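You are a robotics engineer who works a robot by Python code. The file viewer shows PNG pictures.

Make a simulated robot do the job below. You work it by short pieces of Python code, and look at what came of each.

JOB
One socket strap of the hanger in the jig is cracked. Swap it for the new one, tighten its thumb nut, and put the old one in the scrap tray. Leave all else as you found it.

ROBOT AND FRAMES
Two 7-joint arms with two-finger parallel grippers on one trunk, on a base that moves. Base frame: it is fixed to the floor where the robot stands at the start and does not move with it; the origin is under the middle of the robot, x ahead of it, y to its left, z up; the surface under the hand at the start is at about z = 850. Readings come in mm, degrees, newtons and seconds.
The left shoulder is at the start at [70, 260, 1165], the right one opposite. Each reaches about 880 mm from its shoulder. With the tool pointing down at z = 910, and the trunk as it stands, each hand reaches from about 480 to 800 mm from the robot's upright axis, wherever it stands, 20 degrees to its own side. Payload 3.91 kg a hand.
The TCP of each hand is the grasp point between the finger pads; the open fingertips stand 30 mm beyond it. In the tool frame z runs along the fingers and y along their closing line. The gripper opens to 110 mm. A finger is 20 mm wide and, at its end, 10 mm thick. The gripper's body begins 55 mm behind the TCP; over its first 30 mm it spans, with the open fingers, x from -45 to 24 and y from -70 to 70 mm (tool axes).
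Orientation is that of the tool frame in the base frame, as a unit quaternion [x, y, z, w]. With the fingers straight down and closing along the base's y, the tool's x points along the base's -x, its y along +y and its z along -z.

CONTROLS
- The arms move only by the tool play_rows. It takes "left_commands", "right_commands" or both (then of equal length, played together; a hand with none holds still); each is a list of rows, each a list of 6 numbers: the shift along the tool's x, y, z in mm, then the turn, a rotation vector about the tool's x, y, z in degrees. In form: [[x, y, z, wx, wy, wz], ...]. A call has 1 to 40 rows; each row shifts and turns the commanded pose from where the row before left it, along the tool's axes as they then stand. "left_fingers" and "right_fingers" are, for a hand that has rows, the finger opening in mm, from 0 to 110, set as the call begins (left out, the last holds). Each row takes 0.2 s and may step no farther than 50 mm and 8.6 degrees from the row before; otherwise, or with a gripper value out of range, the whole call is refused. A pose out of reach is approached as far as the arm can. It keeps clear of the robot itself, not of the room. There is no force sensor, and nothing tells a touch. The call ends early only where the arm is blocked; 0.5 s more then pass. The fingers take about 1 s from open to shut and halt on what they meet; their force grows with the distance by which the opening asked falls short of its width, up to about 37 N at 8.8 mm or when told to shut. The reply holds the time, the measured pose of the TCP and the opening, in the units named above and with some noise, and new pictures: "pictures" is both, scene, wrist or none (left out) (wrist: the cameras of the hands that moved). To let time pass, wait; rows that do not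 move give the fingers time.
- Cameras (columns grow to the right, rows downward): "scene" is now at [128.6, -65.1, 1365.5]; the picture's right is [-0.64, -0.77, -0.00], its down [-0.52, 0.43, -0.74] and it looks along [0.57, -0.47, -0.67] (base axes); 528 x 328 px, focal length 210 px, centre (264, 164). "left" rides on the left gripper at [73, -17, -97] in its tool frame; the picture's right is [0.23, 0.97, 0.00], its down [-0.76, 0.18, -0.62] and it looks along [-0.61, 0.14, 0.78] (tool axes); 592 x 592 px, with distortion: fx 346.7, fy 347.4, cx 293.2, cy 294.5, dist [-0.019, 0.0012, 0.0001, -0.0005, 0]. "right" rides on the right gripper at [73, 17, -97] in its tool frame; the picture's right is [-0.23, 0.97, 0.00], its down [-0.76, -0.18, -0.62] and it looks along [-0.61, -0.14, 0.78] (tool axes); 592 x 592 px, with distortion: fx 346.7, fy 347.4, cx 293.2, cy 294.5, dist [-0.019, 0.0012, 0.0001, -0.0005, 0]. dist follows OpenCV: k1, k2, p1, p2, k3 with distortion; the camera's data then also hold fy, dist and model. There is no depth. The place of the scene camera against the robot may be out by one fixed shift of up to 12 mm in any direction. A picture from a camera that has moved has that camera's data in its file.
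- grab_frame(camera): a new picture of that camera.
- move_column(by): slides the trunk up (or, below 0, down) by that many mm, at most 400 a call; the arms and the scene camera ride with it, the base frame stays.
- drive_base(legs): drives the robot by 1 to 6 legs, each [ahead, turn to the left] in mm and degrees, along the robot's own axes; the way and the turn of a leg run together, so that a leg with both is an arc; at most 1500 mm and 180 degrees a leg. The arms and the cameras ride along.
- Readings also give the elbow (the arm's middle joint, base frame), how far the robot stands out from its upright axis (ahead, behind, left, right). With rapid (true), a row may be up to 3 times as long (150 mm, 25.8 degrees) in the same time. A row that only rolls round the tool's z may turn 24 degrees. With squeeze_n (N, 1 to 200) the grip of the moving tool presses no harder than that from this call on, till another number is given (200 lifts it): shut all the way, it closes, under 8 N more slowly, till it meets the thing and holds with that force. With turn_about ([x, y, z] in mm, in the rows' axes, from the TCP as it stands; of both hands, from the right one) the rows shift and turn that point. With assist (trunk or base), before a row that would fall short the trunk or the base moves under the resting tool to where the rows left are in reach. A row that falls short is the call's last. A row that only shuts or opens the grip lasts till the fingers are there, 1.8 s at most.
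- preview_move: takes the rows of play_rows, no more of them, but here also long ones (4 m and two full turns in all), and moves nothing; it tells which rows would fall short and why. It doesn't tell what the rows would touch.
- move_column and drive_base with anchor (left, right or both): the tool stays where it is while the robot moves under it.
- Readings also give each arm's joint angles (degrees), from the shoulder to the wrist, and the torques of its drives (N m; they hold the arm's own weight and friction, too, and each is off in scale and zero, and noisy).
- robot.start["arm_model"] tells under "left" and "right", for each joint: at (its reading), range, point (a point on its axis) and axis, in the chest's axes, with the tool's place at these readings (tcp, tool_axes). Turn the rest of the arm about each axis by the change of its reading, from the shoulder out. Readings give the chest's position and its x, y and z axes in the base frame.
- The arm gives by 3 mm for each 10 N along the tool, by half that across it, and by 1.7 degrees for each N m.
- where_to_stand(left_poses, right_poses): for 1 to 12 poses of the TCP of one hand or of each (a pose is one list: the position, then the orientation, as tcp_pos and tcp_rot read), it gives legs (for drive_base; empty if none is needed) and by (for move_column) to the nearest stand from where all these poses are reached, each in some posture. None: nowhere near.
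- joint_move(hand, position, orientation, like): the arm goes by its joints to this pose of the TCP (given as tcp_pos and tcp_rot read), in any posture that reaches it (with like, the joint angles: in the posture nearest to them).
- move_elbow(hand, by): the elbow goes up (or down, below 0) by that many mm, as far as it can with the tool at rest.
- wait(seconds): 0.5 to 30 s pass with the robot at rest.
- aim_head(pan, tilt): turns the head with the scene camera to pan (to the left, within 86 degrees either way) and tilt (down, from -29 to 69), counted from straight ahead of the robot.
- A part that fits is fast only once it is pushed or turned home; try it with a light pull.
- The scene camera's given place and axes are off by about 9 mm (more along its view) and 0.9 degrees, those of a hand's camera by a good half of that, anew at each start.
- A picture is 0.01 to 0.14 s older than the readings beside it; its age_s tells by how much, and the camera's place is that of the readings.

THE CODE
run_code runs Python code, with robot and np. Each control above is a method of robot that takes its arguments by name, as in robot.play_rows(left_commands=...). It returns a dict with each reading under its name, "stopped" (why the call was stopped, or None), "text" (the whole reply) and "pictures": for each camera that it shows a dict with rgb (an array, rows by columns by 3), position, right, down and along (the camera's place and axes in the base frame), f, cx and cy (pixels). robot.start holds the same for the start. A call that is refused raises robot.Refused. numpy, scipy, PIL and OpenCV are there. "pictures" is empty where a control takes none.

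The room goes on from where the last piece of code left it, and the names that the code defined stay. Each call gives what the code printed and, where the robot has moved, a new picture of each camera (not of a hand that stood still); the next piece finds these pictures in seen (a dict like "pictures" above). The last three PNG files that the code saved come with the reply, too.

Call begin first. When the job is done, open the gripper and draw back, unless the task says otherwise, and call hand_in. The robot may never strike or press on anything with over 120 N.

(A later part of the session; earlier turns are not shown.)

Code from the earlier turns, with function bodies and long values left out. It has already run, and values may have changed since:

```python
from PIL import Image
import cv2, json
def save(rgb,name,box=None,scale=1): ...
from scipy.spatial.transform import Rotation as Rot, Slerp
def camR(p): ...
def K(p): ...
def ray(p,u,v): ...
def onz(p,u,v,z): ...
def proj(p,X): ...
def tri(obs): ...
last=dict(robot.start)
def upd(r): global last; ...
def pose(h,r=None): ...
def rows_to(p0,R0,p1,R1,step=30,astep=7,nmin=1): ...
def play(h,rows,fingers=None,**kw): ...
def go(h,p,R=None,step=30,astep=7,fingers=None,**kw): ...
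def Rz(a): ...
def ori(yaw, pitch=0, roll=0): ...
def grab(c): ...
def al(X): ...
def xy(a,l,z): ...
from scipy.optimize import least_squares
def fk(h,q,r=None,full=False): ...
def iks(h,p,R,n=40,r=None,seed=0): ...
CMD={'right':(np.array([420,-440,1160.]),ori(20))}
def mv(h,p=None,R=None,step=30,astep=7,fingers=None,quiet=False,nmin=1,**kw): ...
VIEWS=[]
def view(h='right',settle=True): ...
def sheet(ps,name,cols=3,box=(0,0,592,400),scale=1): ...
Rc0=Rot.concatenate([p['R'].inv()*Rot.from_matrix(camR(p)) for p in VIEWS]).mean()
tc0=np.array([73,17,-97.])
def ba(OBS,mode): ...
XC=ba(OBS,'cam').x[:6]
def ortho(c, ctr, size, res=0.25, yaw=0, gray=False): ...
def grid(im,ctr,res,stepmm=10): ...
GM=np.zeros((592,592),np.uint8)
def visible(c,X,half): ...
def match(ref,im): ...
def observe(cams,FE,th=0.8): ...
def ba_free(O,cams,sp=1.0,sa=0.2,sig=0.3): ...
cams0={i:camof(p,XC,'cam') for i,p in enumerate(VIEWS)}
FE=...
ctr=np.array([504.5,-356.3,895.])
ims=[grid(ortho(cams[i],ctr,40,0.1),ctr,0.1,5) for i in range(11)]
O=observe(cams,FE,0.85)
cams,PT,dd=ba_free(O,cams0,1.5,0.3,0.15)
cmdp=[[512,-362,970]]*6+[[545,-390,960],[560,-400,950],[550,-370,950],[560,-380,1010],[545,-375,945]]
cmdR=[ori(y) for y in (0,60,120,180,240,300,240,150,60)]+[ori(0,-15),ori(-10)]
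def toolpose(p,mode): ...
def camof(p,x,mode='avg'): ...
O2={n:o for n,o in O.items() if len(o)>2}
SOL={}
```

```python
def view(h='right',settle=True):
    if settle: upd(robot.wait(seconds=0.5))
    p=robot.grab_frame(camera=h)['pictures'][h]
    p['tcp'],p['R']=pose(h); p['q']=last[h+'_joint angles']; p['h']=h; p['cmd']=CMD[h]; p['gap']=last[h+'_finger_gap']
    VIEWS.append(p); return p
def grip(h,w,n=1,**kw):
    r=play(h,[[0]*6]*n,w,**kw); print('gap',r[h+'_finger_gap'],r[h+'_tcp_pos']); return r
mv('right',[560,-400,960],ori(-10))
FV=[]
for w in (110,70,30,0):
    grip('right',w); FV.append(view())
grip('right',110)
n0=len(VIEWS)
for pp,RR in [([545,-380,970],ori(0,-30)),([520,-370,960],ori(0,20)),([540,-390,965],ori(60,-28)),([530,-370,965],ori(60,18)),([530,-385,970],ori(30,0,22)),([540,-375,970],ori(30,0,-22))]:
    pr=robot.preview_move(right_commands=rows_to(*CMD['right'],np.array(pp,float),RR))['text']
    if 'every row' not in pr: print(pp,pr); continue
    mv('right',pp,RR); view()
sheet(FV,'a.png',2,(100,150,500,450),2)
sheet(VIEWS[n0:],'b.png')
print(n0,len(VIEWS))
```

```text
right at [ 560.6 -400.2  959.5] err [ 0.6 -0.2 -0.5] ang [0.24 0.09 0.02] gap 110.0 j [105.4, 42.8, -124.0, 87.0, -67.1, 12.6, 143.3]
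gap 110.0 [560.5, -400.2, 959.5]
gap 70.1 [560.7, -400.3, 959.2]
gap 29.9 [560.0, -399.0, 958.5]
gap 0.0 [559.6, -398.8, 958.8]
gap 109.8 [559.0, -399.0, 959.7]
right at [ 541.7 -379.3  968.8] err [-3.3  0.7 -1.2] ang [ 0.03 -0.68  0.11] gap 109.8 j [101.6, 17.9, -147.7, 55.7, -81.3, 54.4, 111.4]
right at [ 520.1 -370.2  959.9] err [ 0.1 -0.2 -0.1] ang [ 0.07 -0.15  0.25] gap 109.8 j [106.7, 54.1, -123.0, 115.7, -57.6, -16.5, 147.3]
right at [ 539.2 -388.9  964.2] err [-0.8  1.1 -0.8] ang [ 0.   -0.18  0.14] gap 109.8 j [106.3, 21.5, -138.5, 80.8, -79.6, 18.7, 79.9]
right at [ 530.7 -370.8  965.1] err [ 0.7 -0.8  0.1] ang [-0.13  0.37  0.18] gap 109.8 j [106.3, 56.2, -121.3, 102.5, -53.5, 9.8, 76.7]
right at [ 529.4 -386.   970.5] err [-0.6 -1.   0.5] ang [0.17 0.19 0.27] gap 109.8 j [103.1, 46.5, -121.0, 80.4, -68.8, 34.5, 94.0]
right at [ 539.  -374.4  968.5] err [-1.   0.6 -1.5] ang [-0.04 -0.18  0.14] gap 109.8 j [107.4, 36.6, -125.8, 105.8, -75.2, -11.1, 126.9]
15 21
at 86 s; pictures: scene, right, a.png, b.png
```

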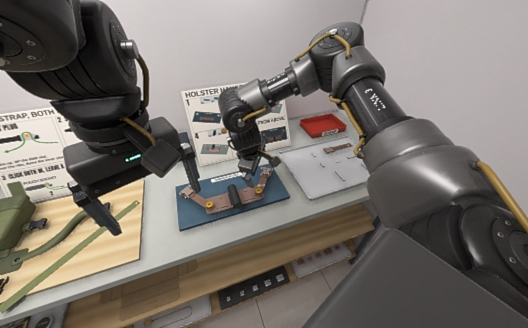

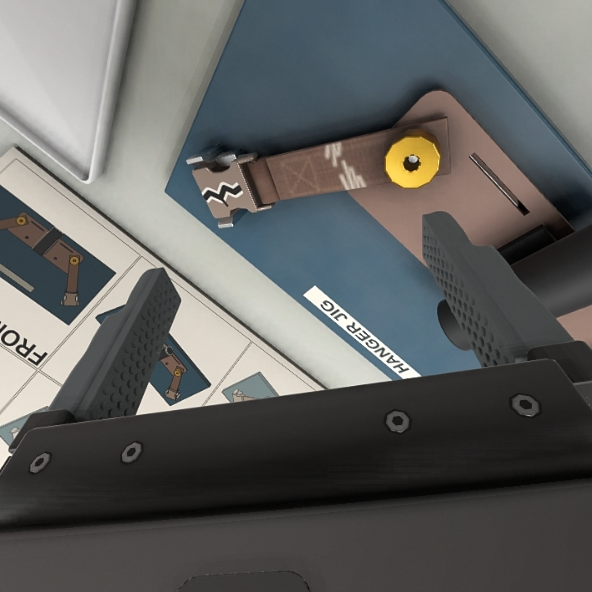

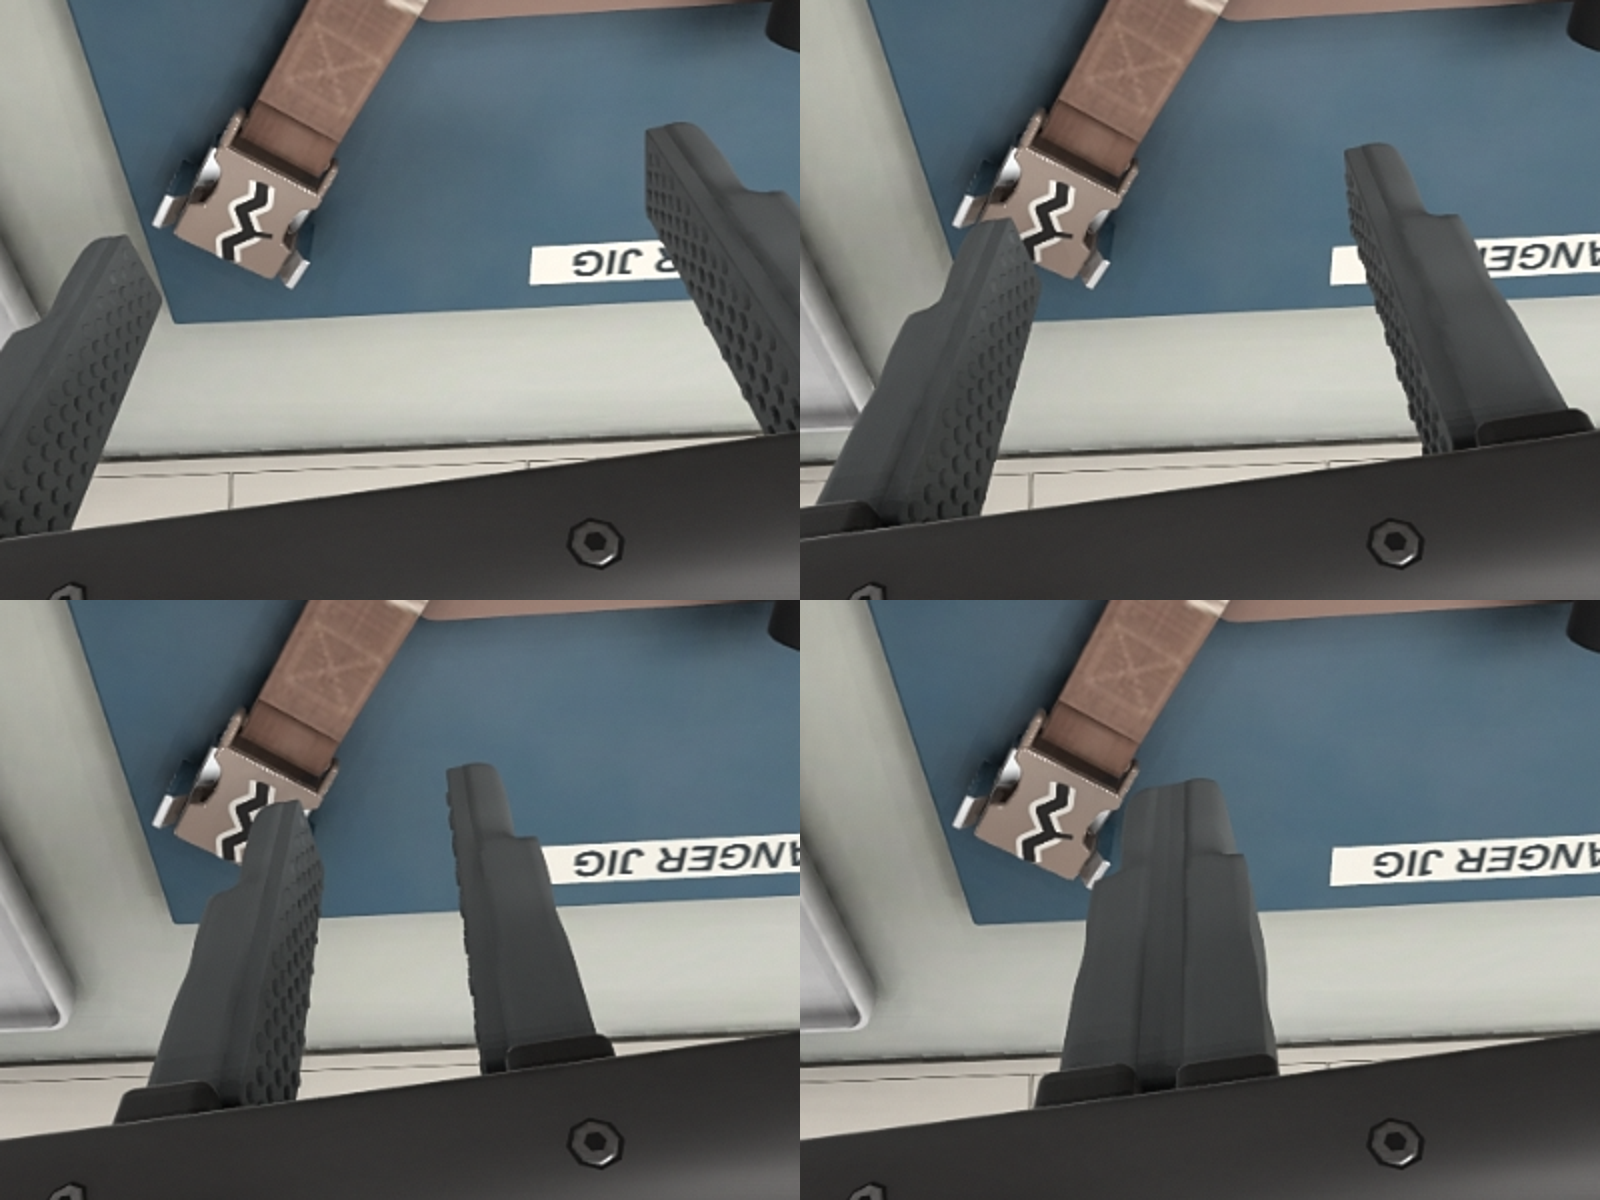

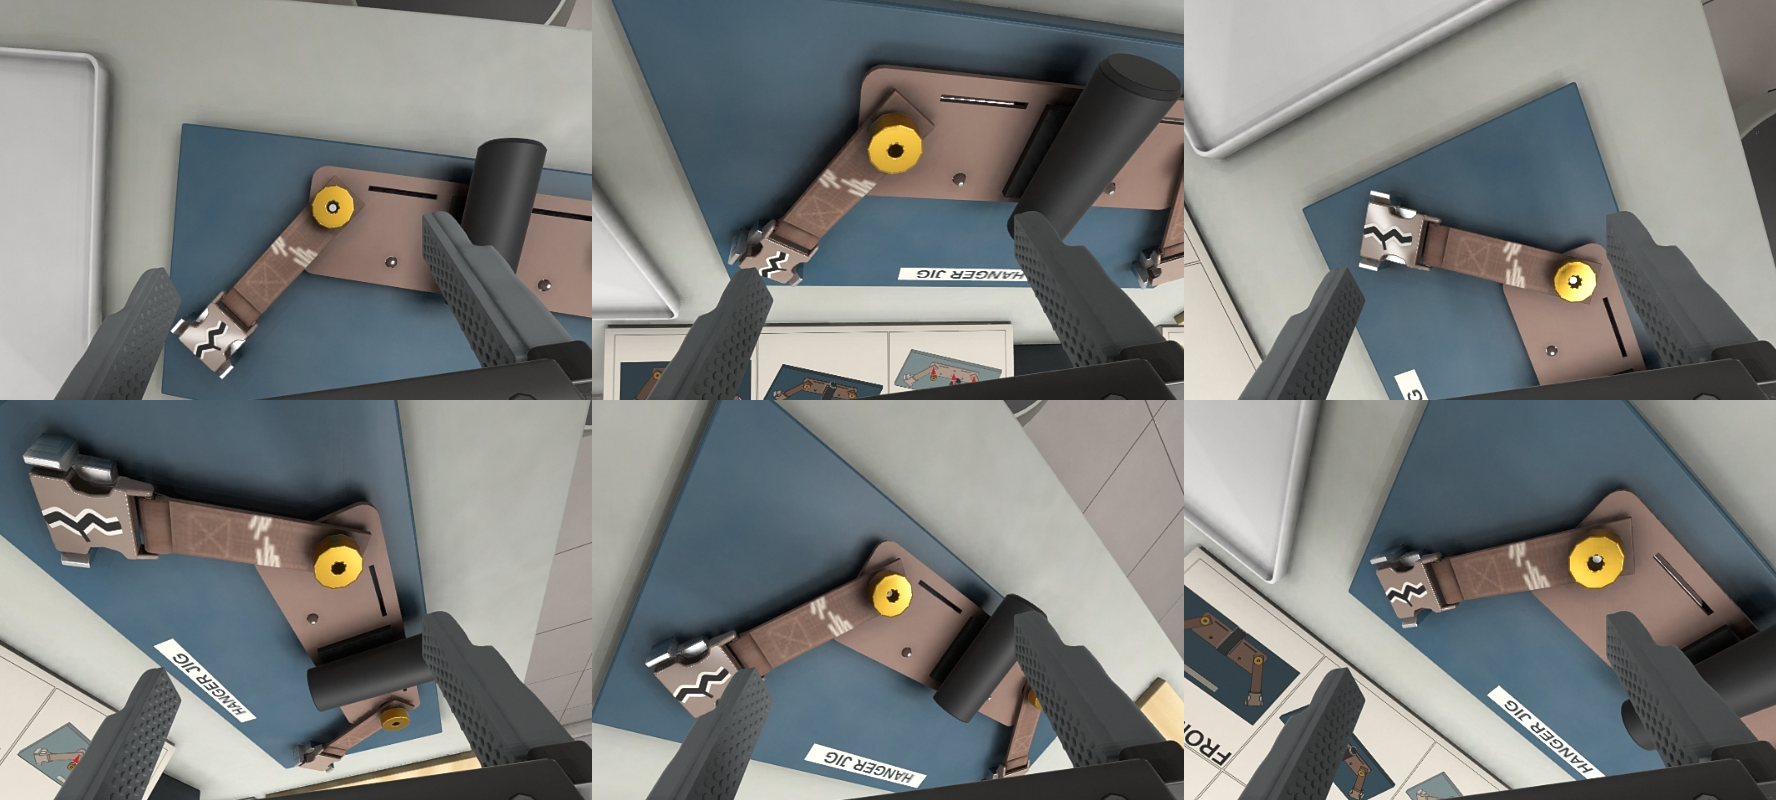

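```python
X1=SOL['avg'].x[:6]
ids=[i for i in range(21) if i not in (12,13,14)]
cams0={i:camof(VIEWS[i],X1,'avg') for i in ids}
cc=dict(cams0); cc.update(cams)
FE={n:(PT.get(n,FE[n][0]),)+FE[n][1:] for n in FE}
for it in range(3):
    O=observe(cc,FE,0.85)
    O['slotL']={i:v for i,v in O['slotL'].items() if i in (0,1,2,3,4,6,7,9,15,17,18)}
    cc,PT,dd=ba_free(O,cams0,1.5,0.3,0.15)
    FE={n:(PT.get(n,FE[n][0]),)+FE[n][1:] for n in FE}
for n in PT: print(n,PT[n],{i:round(float(np.linalg.norm(proj(cc[i],PT[n])[0]-uv)),1) for i,uv in O[n].items()})
FP=[((1,-55),(163.3,267.3)),((-1,-55),(180.8,299.8)),((1,55),(422.3,214.8)),((-1,55),(422.3,257.8)),((1,-35),(204.3,258.3)),((-1,-35),(220.8,292.8)),((1,35),(371.3,225.3)),((1,-15),(249.3,249.8)),((1,15),(322.8,234.3)),((1,0),(282.8,241.8))]
def toolcam(x):
    q=dict(VIEWS[0]); q['position']=tc0+x[:3]; q['right'],q['down'],q['along']=(Rc0*Rot.from_rotvec(np.radians(x[3:6]))).as_matrix().T; return q
def ff(x):
    c=toolcam(x); P=[[s*x[6],y+np.sign(y)*x[7],30] for (s,y),_ in FP]
    return np.r_[((proj(c,P)-[uv for _,uv in FP])/0.5).ravel(),x[3:6]/0.5]
s=least_squares(ff,[7,3,0,0,0,0,10,0]); print('finger only',s.x,s.fun[:-3]*.5)
def toolpose(p,mode):
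    if mode=='tcp': return p['tcp'],p['R']
    if mode=='cmd': return p['cmd']
    if mode=='cam':
        Rt=Rot.from_matrix(camR(p))*Rc0.inv(); return p['position']-Rt.apply(tc0),Rt
    if mode=='avg':
        L=[toolpose(p,m) for m in ('tcp','cam','cmd')]
        return np.mean([l[0] for l in L],0),Rot.concatenate([l[1] for l in L]).mean()
O2={n:{i:v for i,v in o.items() if i!=15} for n,o in O.items() if len(o)>2}
for m in ('tcp','cam','cmd','avg'): SOL[m]=ba(O2,m)
```

```text
px rms 0.15483459898064836
px rms 0.12430114154949548
px rms 0.1286222554530232
fray1 [ 528.9  -377.27  881.79] {0: 0.2, 1: 0.2, 2: 0.1, 3: 0.0, 4: 0.0, 5: 0.0, 6: 0.0, 7: 0.1, 8: 0.0, 9: 0.1, 10: 0.0, 11: 0.0, 15: 0.0, 16: 0.0, 17: 0.1, 18: 0.1, 19: 0.0, 20: 0.0}
fray2 [ 520.71 -390.74  881.81] {0: 0.2, 1: 0.2, 2: 0.1, 3: 0.0, 4: 0.0, 5: 0.0, 6: 0.1, 7: 0.3, 8: 0.0, 9: 0.1, 10: 0.0, 11: 0.1, 15: 0.0, 16: 0.0, 17: 0.1, 18: 0.2, 19: 0.0, 20: 0.1}
crack [ 568.46 -446.17  886.6 ] {1: 0.2, 3: 0.0, 5: 0.0, 6: 0.0, 7: 0.0, 8: 0.0, 11: 0.0, 18: 0.2, 20: 0.1}
JIG [ 638.12 -356.18  865.46] {0: 0.1, 2: 0.1, 7: 0.1, 8: 0.0, 9: 0.0, 10: 0.1, 11: 0.0, 16: 0.0, 18: 0.0, 19: 0.0, 20: 0.0}
labend [ 632.36 -376.02  865.51] {0: 0.2, 2: 0.0, 4: 0.0, 6: 0.1, 7: 0.1, 9: 0.0, 10: 0.0, 11: 0.0, 16: 0.0, 17: 0.0, 18: 0.1, 19: 0.0, 20: 0.0}
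GER [ 649.12 -326.11  865.33] {0: 0.1, 1: 0.1, 2: 0.0, 5: 0.0, 7: 0.0, 8: 0.0, 9: 0.0, 10: 0.0, 16: 0.0, 18: 0.1, 19: 0.0, 20: 0.0}
HAN [ 658.36 -299.97  865.25] {0: 0.3, 1: 0.0, 2: 0.1, 7: 0.1, 8: 0.0, 9: 0.0, 16: 0.0, 18: 0.1, 19: 0.0, 20: 0.0}
slotL [ 513.44 -301.92  875.49] {0: 0.2, 1: 0.2, 2: 0.3, 3: 0.0, 4: 0.1, 6: 0.2, 7: 0.6, 9: 0.1, 17: 0.1, 18: 1.5}
jc [ 432.55 -441.65  863.57] {0: 0.1, 2: 0.1, 4: 0.1, 6: 0.1, 9: 0.0, 10: 0.0, 15: 0.0, 17: 0.1}
finger only [ 7.21  5.01  0.35 -0.1  -0.63 -0.53  9.92  0.9 ] [-0.81 -0.73  0.54  0.48 -0.18  0.41 -0.01 -0.9   0.22 -0.13 -0.13  0.38 -0.11 -0.11 -0.87 -0.36 -0.56  0.53  1.92  0.44]
tcp rms 1.1082928394036944 x [ 7.02  4.46  0.94 -0.03 -0.42 -0.03]
   fray1 [ 529.21 -377.16  881.32]
   fray2 [ 520.96 -390.54  881.27]
   crack [ 568.43 -446.26  886.02]
   JIG [ 638.81 -356.77  864.95]
   labend [ 632.86 -376.7   864.94]
   GER [ 649.79 -326.84  864.92]
   HAN [ 659.32 -300.71  864.96]
   slotL [ 513.99 -301.89  874.76]
   jc [ 431.99 -441.67  861.76]
cam rms 1.1117488877775836 x [ 6.42  3.73 -1.76  0.37 -0.36 -0.23]
   fray1 [ 528.63 -377.12  883.63]
   fray2 [ 520.4  -390.58  883.61]
   crack [ 567.93 -446.24  887.95]
   JIG [ 638.11 -356.17  866.92]
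   labend [ 632.26 -375.92  866.92]
   GER [ 649.15 -326.29  866.96]
   HAN [ 658.32 -300.29  866.94]
   slotL [ 513.3  -301.5   876.91]
   jc [ 432.3  -441.25  866.18]
cmd rms 0.8212115951603021 x [ 6.67  3.44 -0.77  0.14 -0.15  0.05]
   fray1 [ 529.53 -377.2   883.51]
   fray2 [ 521.29 -390.55  883.57]
   crack [ 568.37 -446.    888.11]
   JIG [ 638.65 -356.85  867.26]
   labend [ 632.91 -376.62  867.32]
   GER [ 649.87 -326.82  867.16]
   HAN [ 659.09 -300.82  867.09]
   slotL [ 514.53 -301.97  876.71]
   jc [ 433.28 -441.31  864.69]
avg rms 0.605026307786322 x [ 6.47  3.9  -0.41  0.2  -0.34 -0.05]
   fray1 [ 529.11 -377.2   882.89]
   fray2 [ 520.87 -390.57  882.86]
   crack [ 568.11 -446.09  887.4 ]
   JIG [ 638.37 -356.71  866.4 ]
   labend [ 632.56 -376.5   866.46]
   GER [ 649.44 -326.81  866.38]
   HAN [ 658.84 -300.74  866.29]
   slotL [ 514.11 -301.94  876.38]
   jc [ 432.53 -441.28  864.02]
at 86 s; pictures: none, as the robot has not moved
```

```python
names=list(O2)
def fj(x):
    cs={}; res=[]
    for k,n in enumerate(names):
        for i,uv in O2[n].items():
            if i not in cs: cs[i]=camof(VIEWS[i],x,'avg')
            res+=list((proj(cs[i],x[8+3*k:11+3*k])[0]-uv)/1.5)
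    return np.r_[res,ff(x[:8])*0.7]
s=least_squares(fj,np.r_[SOL['avg'].x[:6],10,0.9,SOL['avg'].x[6:]],loss='soft_l1'); XC=s.x[:6]; print(s.x[:8]); print(ff(s.x[:8])*.5)
cams0={i:camof(VIEWS[i],XC,'avg') for i in ids}
O3={n:o for n,o in O.items() if len(o)>2}; O3['slotL'].pop(18,None)
cc,PT,dd=ba_free(O3,cams0,0.6,0.15,0.2); print(dd.std(0),dd.mean(0))
for n in PT: print(n,PT[n])
ctr=np.array([504.8,-356.5,894.3])
ims=[grid(ortho(cc[i],ctr,40,0.1),ctr,0.1,5) for i in (0,2,3,7,16,18,15,9)]
for im in ims: cv2.circle(im,(200,200),120,(255,0,0),1); cv2.drawMarker(im,(200,200),(255,0,0))
Image.fromarray(np.vstack([np.hstack(ims[k*4:k*4+4]) for k in range(2)])).save('a.png')
ctr=np.array([568,-446,887.])
ims=[grid(ortho(cc[i],ctr,80,0.16),ctr,0.16,10) for i in (17,7,18,6,11,20)]
Image.fromarray(np.vstack([np.hstack(ims[k*3:k*3+3]) for k in range(2)])).save('b.png')
```

```text
[ 6.97  3.71 -0.03  0.07 -0.23 -0.19  9.71  0.9 ]
[-0.77 -0.08  0.24  0.51 -0.37 -0.23 -0.16 -2.43  0.43  0.28 -0.23  0.12 -0.02 -0.55 -0.57 -0.21 -0.32  0.31  2.22  0.41  0.07 -0.23 -0.19]
px rms 0.08737310794459113
[0.38 0.26 0.28 0.05 0.07 0.09] [ 0.01  0.    0.01 -0.    0.   -0.  ]
fray1 [ 529.16 -377.21  882.31]
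fray2 [ 520.94 -390.64  882.32]
crack [ 568.55 -446.18  886.97]
JIG [ 638.48 -356.41  865.96]
labend [ 632.66 -376.24  866.01]
GER [ 649.57 -326.39  865.86]
HAN [ 658.87 -300.28  865.81]
slotL [ 513.94 -301.83  876.32]
jc [ 432.7  -441.24  864.09]
at 86 s; pictures: a.png, b.png
```

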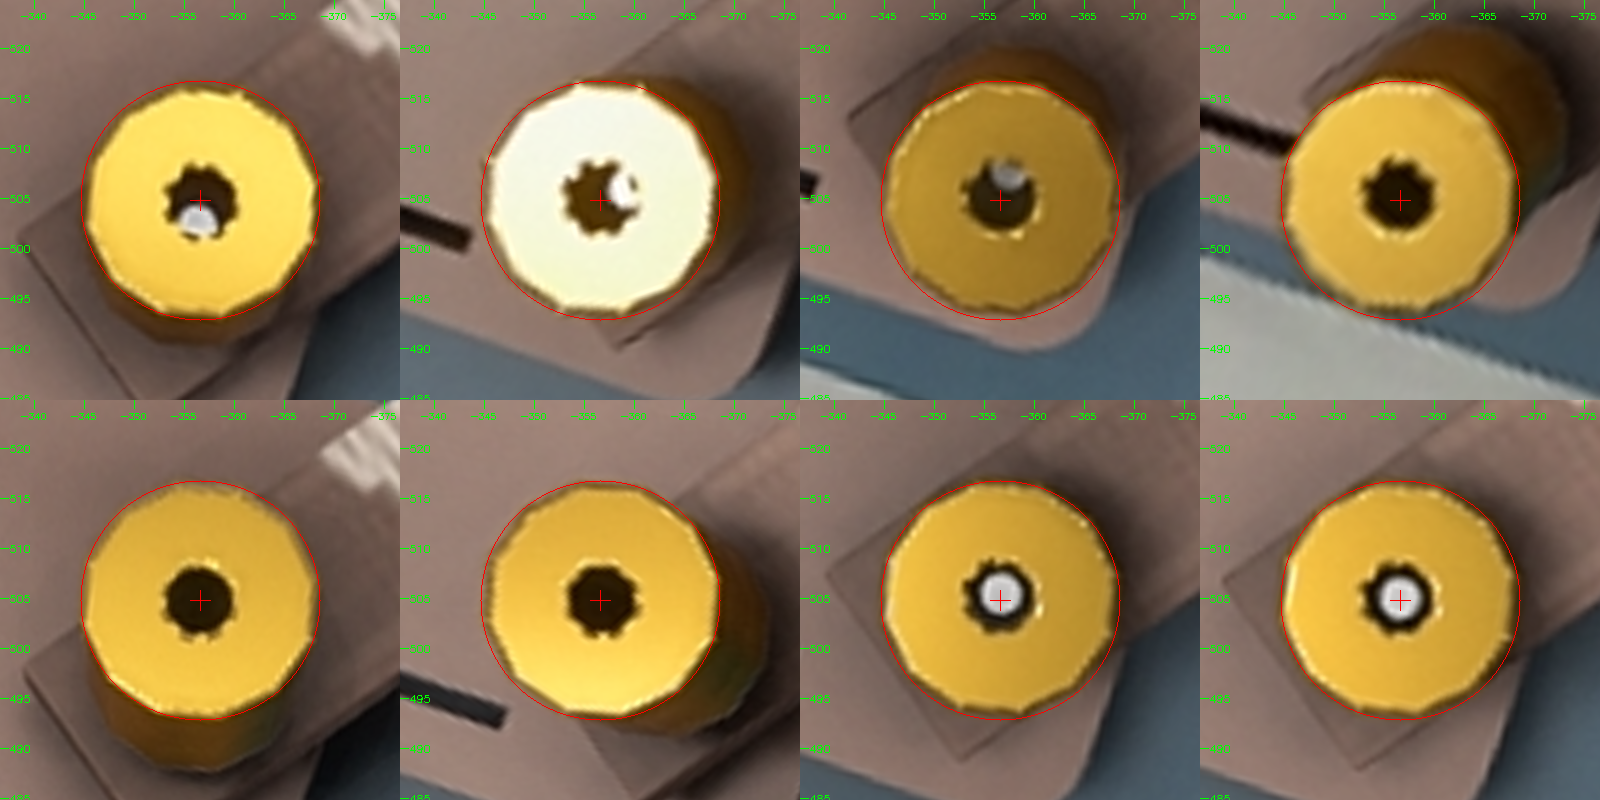

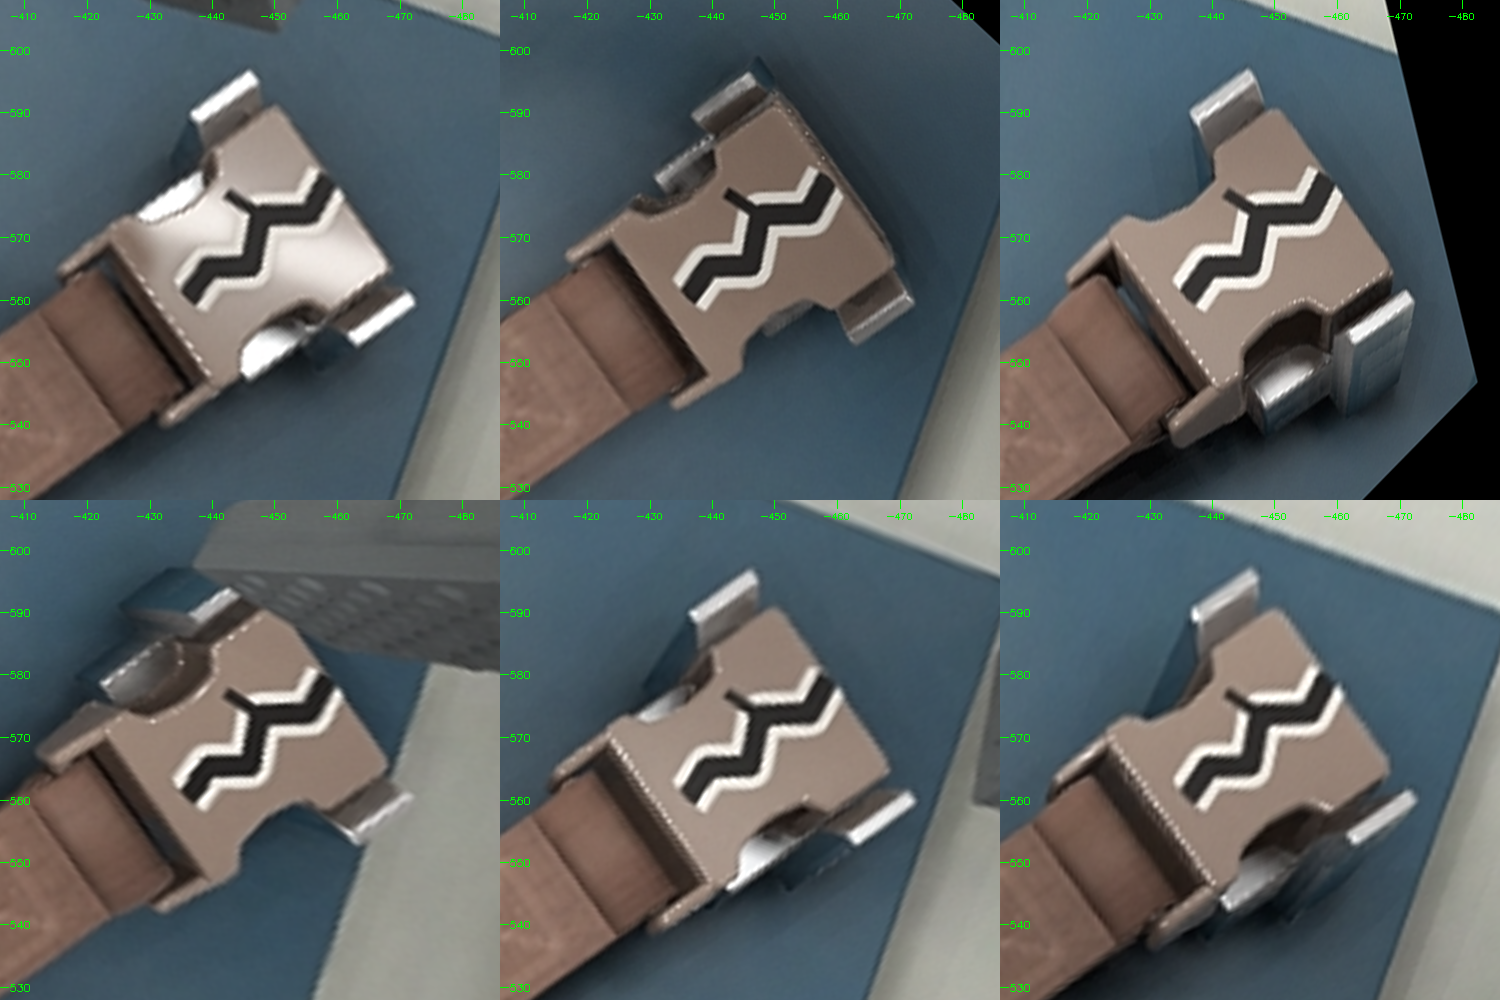

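```python
NUT=np.array([504.9,-356.6,894.2])
REF={n:(PT[n].copy(),FE[n][1],ortho(cc[FE[n][2]],PT[n],2*FE[n][1],0.2,gray=True)) for n in PT}
def tq(h='right'): return np.array(last[h+'_joint torques'])
def crop(p,name,X=None,half=60,scale=6,marks=(),c=None):
    c=c or camof(p,XC)
    u,v=proj(c,X)[0]; u,v=int(u),int(v)
    im=Image.fromarray(p['rgb']).crop((u-half,v-half,u+half,v+half)).resize((2*half*scale,)*2,Image.BICUBIC)
    a=np.array(im)
    for M in marks:
        for m in proj(c,M):
            cv2.circle(a,(int(round((m[0]-u+half+.5)*scale)),int(round((m[1]-v+half+.5)*scale))),2,(255,0,0),-1)
    if name: Image.fromarray(a).save(name)
    return a
def ring(C,r,n=24): return np.array([[C[0]+r*np.cos(t),C[1]+r*np.sin(t),C[2]] for t in np.arange(n)*2*np.pi/n])
mv('right',[510,-360,960],ori(-7.5),fingers=42)
mv('right',[NUT[0],NUT[1],928],step=10)
p=view()
t,Rt=toolpose(p,'avg')
crop(p,'a.png',NUT,70,6,[ring([t[0],t[1],NUT[2]],12),[t[0],t[1],NUT[2]]])
print(t,tq())
```

```text
right at [ 510.4 -360.   960.6] err [0.4 0.  0.6] ang [-0.22  0.13  0.16] gap 42.0 j [104.6, 45.9, -118.2, 102.8, -70.9, 6.0, 152.8]
right at [ 505.5 -356.4  924.6] err [ 0.6  0.2 -3.4] ang [ 0.11 -0.12  0.16] gap 42.0 j [100.3, 45.9, -118.3, 102.6, -68.0, 2.5, 152.7]
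[ 505.29 -356.13  926.13] [18.89 -1.37  7.36  0.94 -0.06 -0.3   0.  ]
at 90 s; pictures: scene, right, a.png
```

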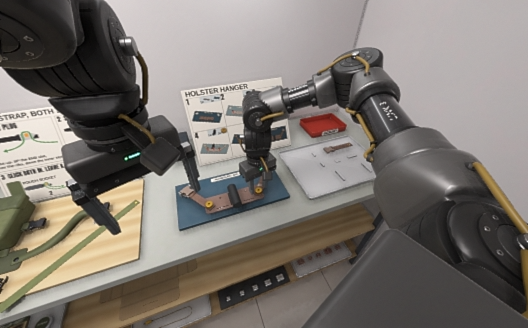

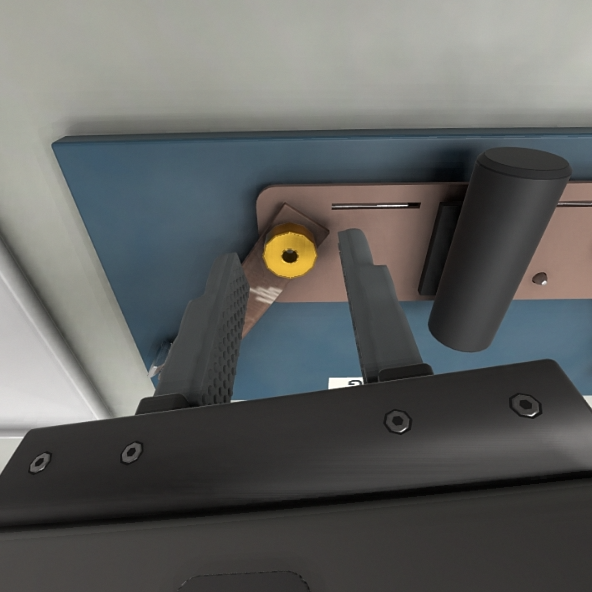

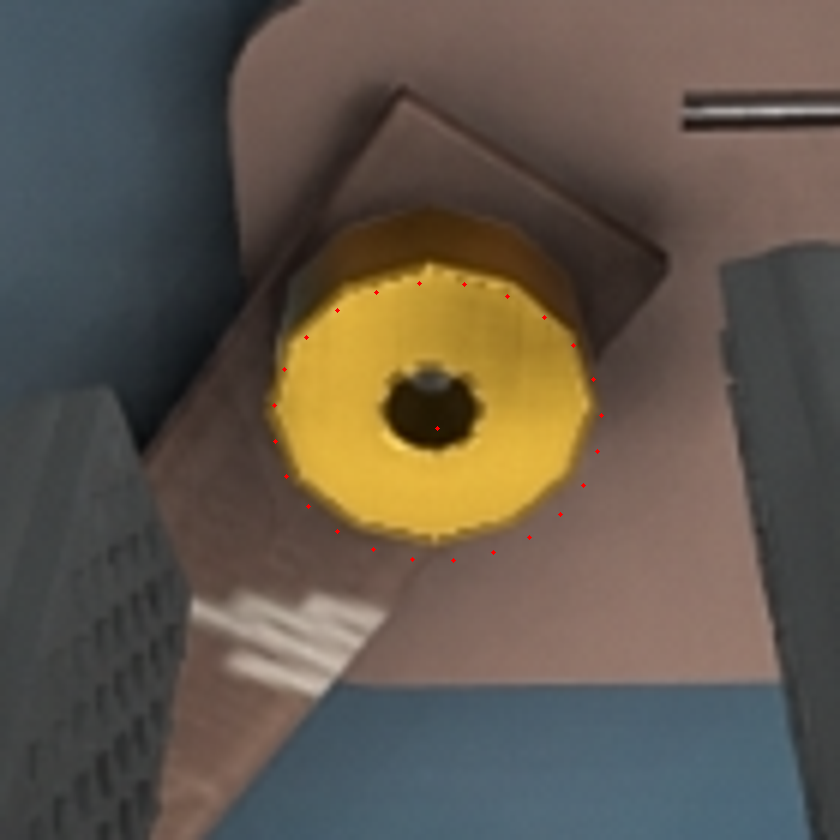

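```python
TC=toolcam(XC)
def tool_from_cam(c):
    Rt=Rot.from_matrix(camR(c))*Rot.from_matrix(camR(TC)).inv(); return c['position']-Rt.apply(TC['position']),Rt
E={m:[] for m in ('cmd','tcp','cam')}
for i in ids:
    t,Rt=tool_from_cam(cc[i])
    for m in E:
        t2,R2=toolpose(VIEWS[i],m); E[m].append(np.r_[t-t2,np.degrees((Rt*R2.inv()).as_rotvec())])
for m in E: print(m,np.mean(E[m],0),np.std(E[m],0))
print(np.array(E['cmd']))
ctr=np.array([520,-360,876.3])
ims=[grid(ortho(cc[i],ctr,160,0.2),ctr,0.2) for i in (9,15)]
Image.fromarray(np.hstack(ims)).save('a.png')
```

```text
cmd [-0.47  0.09 -0.13  0.04  0.03  0.07] [0.54 0.52 0.51 0.1  0.18 0.13]
tcp [ 0.03  0.22  0.24 -0.01 -0.   -0.02] [0.78 0.48 0.46 0.08 0.1  0.09]
cam [ 0.47 -0.17 -0.21 -0.03 -0.02 -0.05] [0.59 0.61 0.68 0.07 0.1  0.08]
[[-0.07 -0.21  0.84  0.    0.09  0.25]
 [-0.72  0.14  0.01 -0.05  0.13 -0.06]
 [-0.7   0.01  0.59  0.04  0.29 -0.11]
 [-0.07  0.17  0.06  0.05  0.06  0.09]
 [-0.17 -0.34 -0.67  0.01  0.21 -0.08]
 [ 0.11 -0.37 -0.2  -0.02  0.06  0.11]
 [ 0.04 -0.25  0.14 -0.12 -0.21  0.18]
 [-0.71 -0.04 -0.71 -0.11 -0.17 -0.13]
 [ 0.21 -0.19 -0.19  0.02 -0.02  0.06]
 [-0.34  0.66 -0.41  0.16  0.13 -0.05]
 [-0.8   0.69 -0.51  0.21  0.07 -0.01]
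 [-0.1   0.87  0.33  0.23 -0.05  0.05]
 [-2.19  1.06 -1.05  0.09 -0.47 -0.01]
 [-0.44 -0.49  0.15  0.12 -0.02  0.18]
 [-0.22  0.91  0.24  0.12  0.02  0.01]
 [-0.66 -0.47  0.41 -0.07  0.31  0.23]
 [-0.99 -0.67 -0.6  -0.01  0.12  0.33]
 [-0.67  0.18 -0.84  0.03 -0.04  0.17]]
at 90 s; pictures: a.png
```

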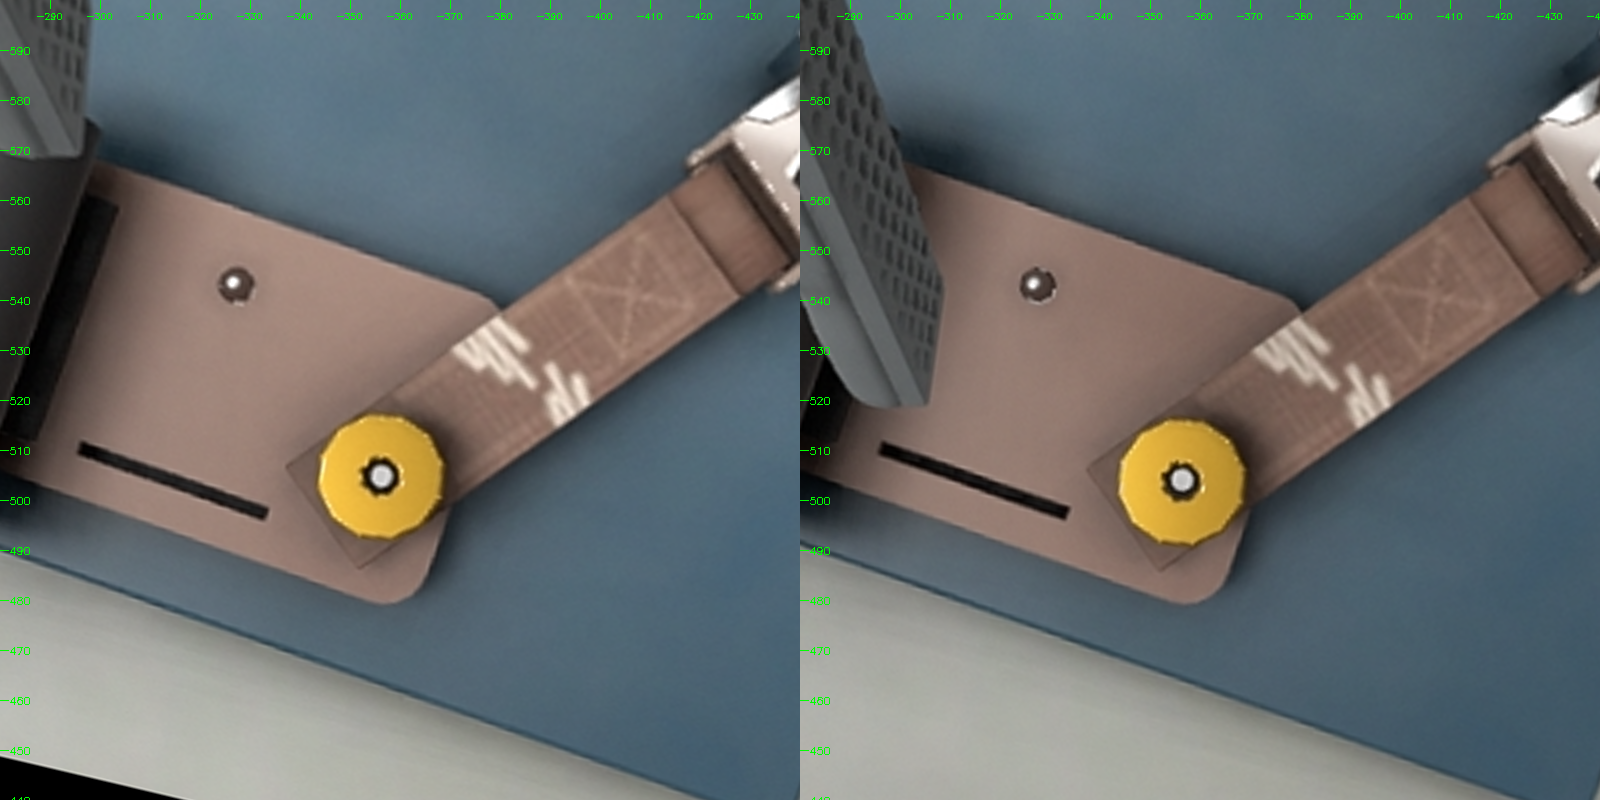

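```python
FE2={'sL':([510.3,-297,876.3],4.5,9),'sR':([497.3,-333,876.3],4.5,9),'pc':([482.5,-360,876.3],6,9),'riv':([543,-327.3,876.8],5.5,9)}
for it in range(3):
    Oo=observe(cc,FE2,0.75)
    for n in FE2:
        ob=list(Oo[n].items())
        for k in range(8):
            X,e=tri([(cc[i],*uv) for i,uv in ob]); e=np.linalg.norm(e,axis=1)
            if e.max()<0.8: break
            ob.pop(int(e.argmax()))
        FE2[n]=(X,)+FE2[n][1:]
        if it==2: print(n,X,len(Oo[n]),[i for i,_ in ob],e)
for n,(X,half,ri) in FE2.items(): REF[n]=(X,half,ortho(cc[ri],X,2*half,0.2,gray=True))
REF.pop('slotL')
def gmask(gap):
    m=np.zeros((592,592),np.uint8)
    cv2.fillPoly(m,[np.array([(0,420),(555,352),(592,335),(592,592),(0,592)])],1)
    for s in (-1,1):
        for z0,z1,t0,t1 in ((30,8,11,12),(10,-55,19,27)):
            P=[[x,s*(gap/2+y),z] for x in (-11,11) for z,t in ((z0,t0),(z1,t1)) for y in (0,t)]
            cv2.fillConvexPoly(m,cv2.convexHull(proj(TC,P).astype(np.int32)),1)
    return m
def locate(p,names=None,verbose=True):
    global GM
    GM=gmask(p['gap']); c0=camof(p,XC,'avg'); c=c0
    for it in range(2):
        ob=[]
        for n,(X,half,ref) in REF.items():
            if names and n not in names: continue
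            if not visible(c,X,half*0.9): continue
            d,mx=match(ref,ortho(c,X,2*half+(10 if it==0 else 5),0.2,gray=True))
            if d is None or mx<0.72: continue
            ob.append((n,X,proj(c,X+[-d[0]*.2,-d[1]*.2,0])[0]))
        if not ob: print('no features'); return c0
        def mk(x):
            q=dict(c0); q['position']=c0['position']+x[:3]; q['right'],q['down'],q['along']=(Rot.from_rotvec(np.radians(x[3:])).as_matrix()@camR(c0)).T; return q
        f=lambda x: np.r_[((proj(mk(x),[o[1] for o in ob])-[o[2] for o in ob])/0.3).ravel(),x[:3]/1.0,x[3:]/0.12]
        s=least_squares(f,np.zeros(6),loss='soft_l1'); c=mk(s.x)
    t,Rt=tool_from_cam(c); p['c']=c; p['vt']=t; p['vR']=Rt
    if verbose: print('vis',t,'tip',t+Rt.apply([0,0,30]),'vis-cmd',t-p['cmd'][0],np.degrees((Rt*p['cmd'][1].inv()).as_rotvec()),'tcp',p['tcp'],{o[0]:round(float(np.linalg.norm(e))*.3,1) for o,e in zip(ob,s.fun[:-6].reshape(-1,2))})
    return c
locate(VIEWS[-1])
p=view(); c=locate(p); print(toolpose(p,'cam')[0],fk('right',p['q'])[0],last['chest position'])
```

```text
sL [ 510.16 -297.37  876.42] 15 [0, 1, 2, 3, 4, 5, 6, 7, 9, 10, 15, 16, 18, 19, 20] [0.54 0.54 0.36 0.5  0.22 0.36 0.54 0.42 0.2  0.6  0.14 0.4  0.2  0.2  0.22]
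sR [ 497.27 -333.32  876.56] 15 [0, 1, 3, 4, 5, 6, 8, 9, 10, 15, 17, 18, 19] [0.73 0.67 0.14 0.22 0.1  0.14 0.22 0.2  0.1  0.2  0.1  0.28 0.32]
pc [ 482.51 -360.72  876.72] 14 [0, 1, 2, 3, 4, 5, 8, 9, 10, 15, 16, 18, 19, 20] [0.58 0.64 0.4  0.1  0.2  0.1  0.1  0.41 0.36 0.14 0.22 0.32 0.22 0.3 ]
riv [ 542.47 -327.94  879.62] 4 [9, 11, 15, 17] [0.1  0.2  0.14 0.2 ]
vis [ 506.47 -356.66  925.99] tip [ 506.52 -356.67  895.99] vis-cmd [ 1.57 -0.06 -2.01] [-0.01 -0.08  0.24] tcp [ 505.8 -356.   924.2] {'fray1': 0.2, 'jc': 0.7, 'sL': 0.1, 'pc': 0.7}
vis [ 506.54 -356.76  925.79] tip [ 506.57 -356.79  895.79] vis-cmd [ 1.64 -0.16 -2.21] [-0.06 -0.07  0.24] tcp [ 505.8 -356.   924.2] {'fray1': 0.1, 'jc': 0.5, 'sL': 0.2, 'pc': 0.8}
[ 505.16 -355.88  926.19] [ 504.65 -356.55  925.72] [-0.6, -0.3, 1242.7]
at 91 s; pictures: scene
```

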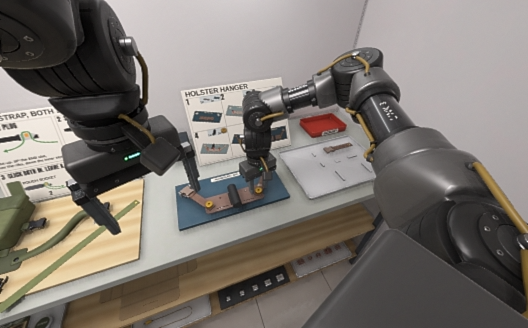

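```python
REF.pop('riv')
mv('right',[NUT[0]-1.2,NUT[1],918],step=5)
p=view(); c=locate(p); print(tq())
```

```text
right at [ 504.5 -356.8  918.3] err [ 0.8 -0.2  0.3] ang [ 0.11 -0.12  0.28] gap 42.0 j [99.1, 45.8, -118.3, 102.4, -67.2, 1.5, 152.6]
vis [ 504.55 -356.59  916.7 ] tip [ 504.57 -356.59  886.7 ] vis-cmd [ 0.85  0.01 -1.3 ] [-0.01 -0.04  0.31] tcp [ 504.4 -356.7  918.4] {'fray1': 0.2, 'jc': 0.6, 'sL': 0.1, 'pc': 0.8}
[19.18 -1.09  7.18  0.73 -0.05 -0.2  -0.14]
at 92 s; pictures: scene, right
```

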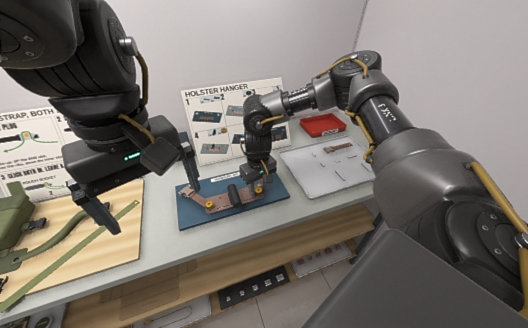

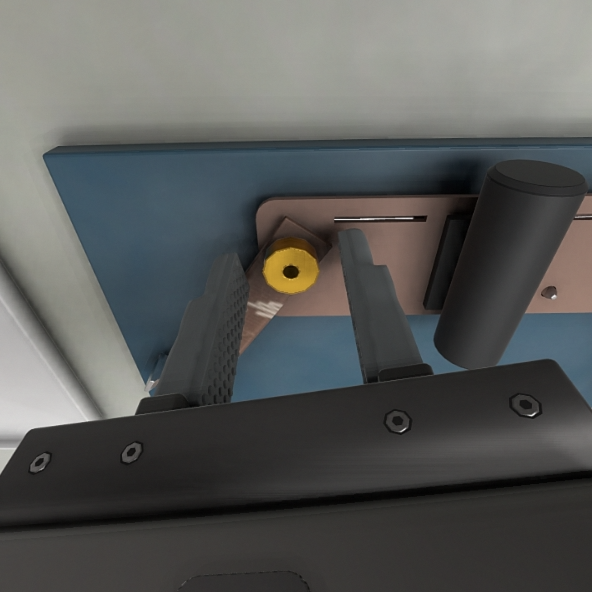

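```python
NX=np.array([NUT[0]-0.8,NUT[1],916.0])
mv('right',NX)
print(tq())
grip('right',0); p=view(); locate(p); print(tq()); A0=crop(p,None,NUT,60,5)
yaw=-7.5
for d in (2,2,2,3,3,5,5,8):
    yaw+=d; r=mv('right',R=ori(yaw),quiet=True)
    print(yaw,np.degrees((pose('right')[1]*ori(yaw).inv()).as_rotvec()),r['right_finger_gap'],r['right_tcp_pos'],tq())
p=view(); locate(p); A1=crop(p,None,NUT,60,5)
Image.fromarray(np.hstack([A0,A1])).save('a.png')
```

```text
right at [ 504.  -357.7  915.7] err [-0.1 -1.1 -0.3] ang [ 0.11 -0.12  0.28] gap 42.0 j [98.8, 45.8, -118.4, 102.2, -67.1, 1.4, 152.5]
[18.51 -1.82  7.22  0.39  0.01 -0.29 -0.14]
gap 22.3 [505.6, -355.6, 914.7]
vis [ 505.43 -356.64  914.14] tip [ 505.44 -356.74  884.14] vis-cmd [ 1.33 -0.04 -1.86] [-0.19 -0.01  0.41] tcp [ 505.7 -355.6  914.8] {'jc': 0.4, 'sL': 0.1, 'pc': 0.7}
[19.85 -1.03  7.53  0.53 -0.02 -0.22 -0.04]
-5.5 [-0.01 -0.11  0.11] 22.4 [505.2, -355.2, 915.2] [20.15 -0.83  6.66  1.1   0.12 -0.11 -0.15]
-3.5 [-0.   -0.11  0.29] 22.0 [505.4, -355.4, 914.6] [19.5  -1.24  6.79  0.47 -0.08 -0.27 -0.08]
-1.5 [0.   0.   0.24] 21.6 [505.5, -355.6, 914.9] [20.1  -1.33  7.48  0.39 -0.1  -0.18 -0.02]
1.5 [-0.    0.11  0.22] 21.2 [505.8, -356.0, 914.6] [19.29 -0.78  7.7   1.25  0.1  -0.12 -0.13]
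4.5 [-0.01  0.23 -0.26] 21.1 [505.6, -355.5, 915.1] [20.46 -2.17  7.65  0.56  0.15 -0.28 -0.28]
9.5 [-0.04  0.46 -0.32] 21.1 [504.9, -357.3, 915.3] [20.17 -1.54  7.41  0.73  0.15 -0.27 -0.25]
14.5 [0.  0.  0.2] 21.1 [505.0, -355.3, 914.8] [19.65 -2.15  7.84  0.31  0.29 -0.09 -0.2 ]
22.5 [ 0.02 -0.11 -0.24] 21.1 [504.6, -356.1, 915.5] [19.39 -1.58  7.26  1.24 -0.02  0.05 -0.25]
vis [ 504.79 -356.37  914.83] tip [ 504.81 -356.37  884.83] vis-cmd [ 0.69  0.23 -1.17] [-0.01 -0.05 -0.4 ] tcp [ 504.6 -356.1  915.4] {'crack': 0.3, 'sL': 0.3, 'pc': 0.9}
at 100 s; pictures: scene, right, a.png
```

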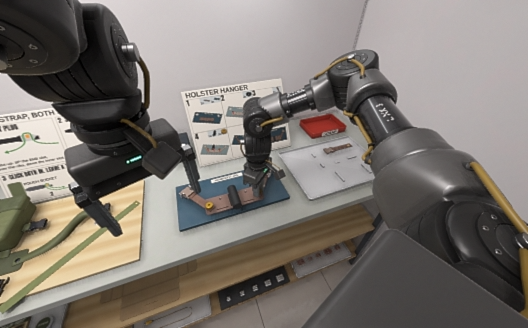

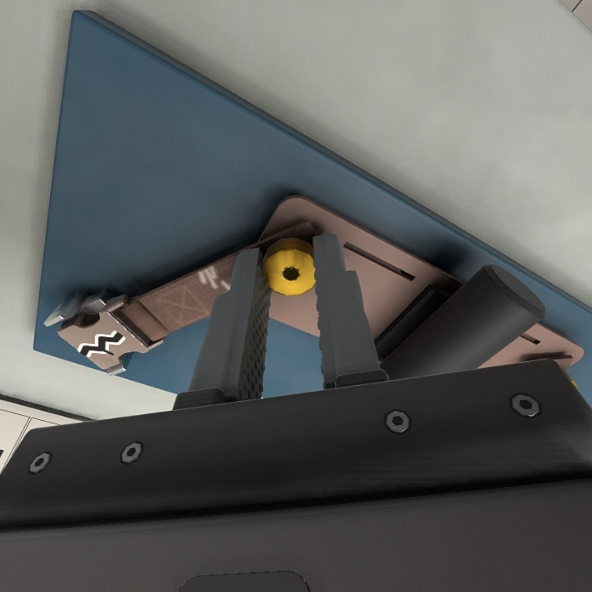

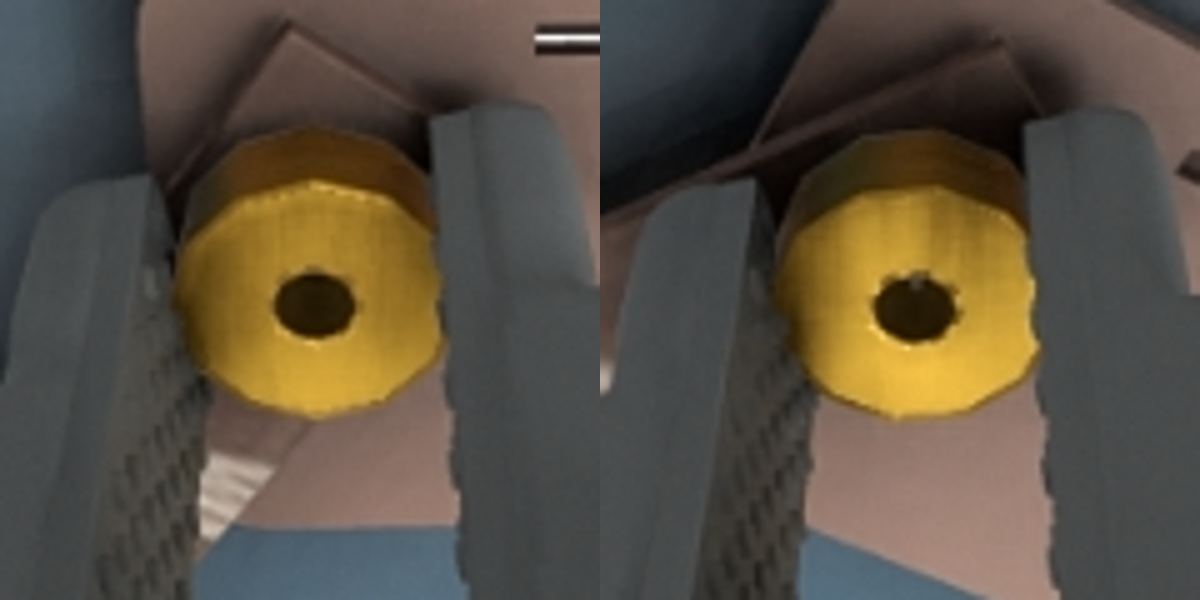

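```python
def spin(h,deg,dz=0,step=15):
    p0,R0=CMD[h]; n=int(np.ceil(abs(deg)/step))
    r=play(h,[[0,0,-dz/n,0,0,-deg/n]]*n)
    CMD[h]=(p0+R0.apply([0,0,-dz]),R0*Rot.from_euler('z',-deg,degrees=True))
    if 'out of reach' in r['text'] or r.get('stopped'): print(r['text'])
    return r
ims=[]
for k in range(3):
    r=spin('right',60,0.2); yaw+=60
    print(yaw,np.degrees((pose('right')[1]*ori(yaw).inv()).as_rotvec()),r['right_finger_gap'],r['right_joint angles'][6],tq())
    p=view(); locate(p); ims.append(crop(p,None,NUT,60,5))
Image.fromarray(np.hstack(ims)).save('a.png')
```

```text
82.5 [-0.01 -0.16  0.21] 21.1 64.0 [19.58 -1.41  7.12  0.47 -0.04 -0.13 -0.06]
vis [ 504.04 -357.13  916.32] tip [ 504.13 -357.14  886.32] vis-cmd [-0.06 -0.53  0.12] [-0.02 -0.17  0.39] tcp [ 504.4 -356.5  916. ] {'fray1': 0.7, 'fray2': 0.1, 'JIG': 0.2, 'labend': 0.2, 'GER': 0.1, 'HAN': 0.2}
142.5 [-0.07  0.15  0.05] 21.1 3.8 [20.15 -2.03  6.93  0.58  0.03 -0.25 -0.18]
vis [ 505.24 -356.99  916.69] tip [ 505.17 -357.04  886.69] vis-cmd [ 1.14 -0.39  0.29] [-0.1   0.14 -0.1 ] tcp [ 504.7 -357.   915.7] {'fray1': 0.4, 'fray2': 0.5, 'jc': 0.2}
202.5 [-0.07  0.34  0.34] 21.1 -56.4 [19.4  -1.55  7.73 -0.05  0.17 -0.22 -0.11]
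vis [ 504.91 -356.37  915.32] tip [ 504.85 -356.38  885.32] vis-cmd [ 0.81  0.23 -1.28] [-0.02  0.11  0.13] tcp [ 503.8 -356.6  916.7] {'fray1': 0.1, 'fray2': 0.1, 'sL': 0.1}
at 105 s; pictures: scene, right, a.png
```

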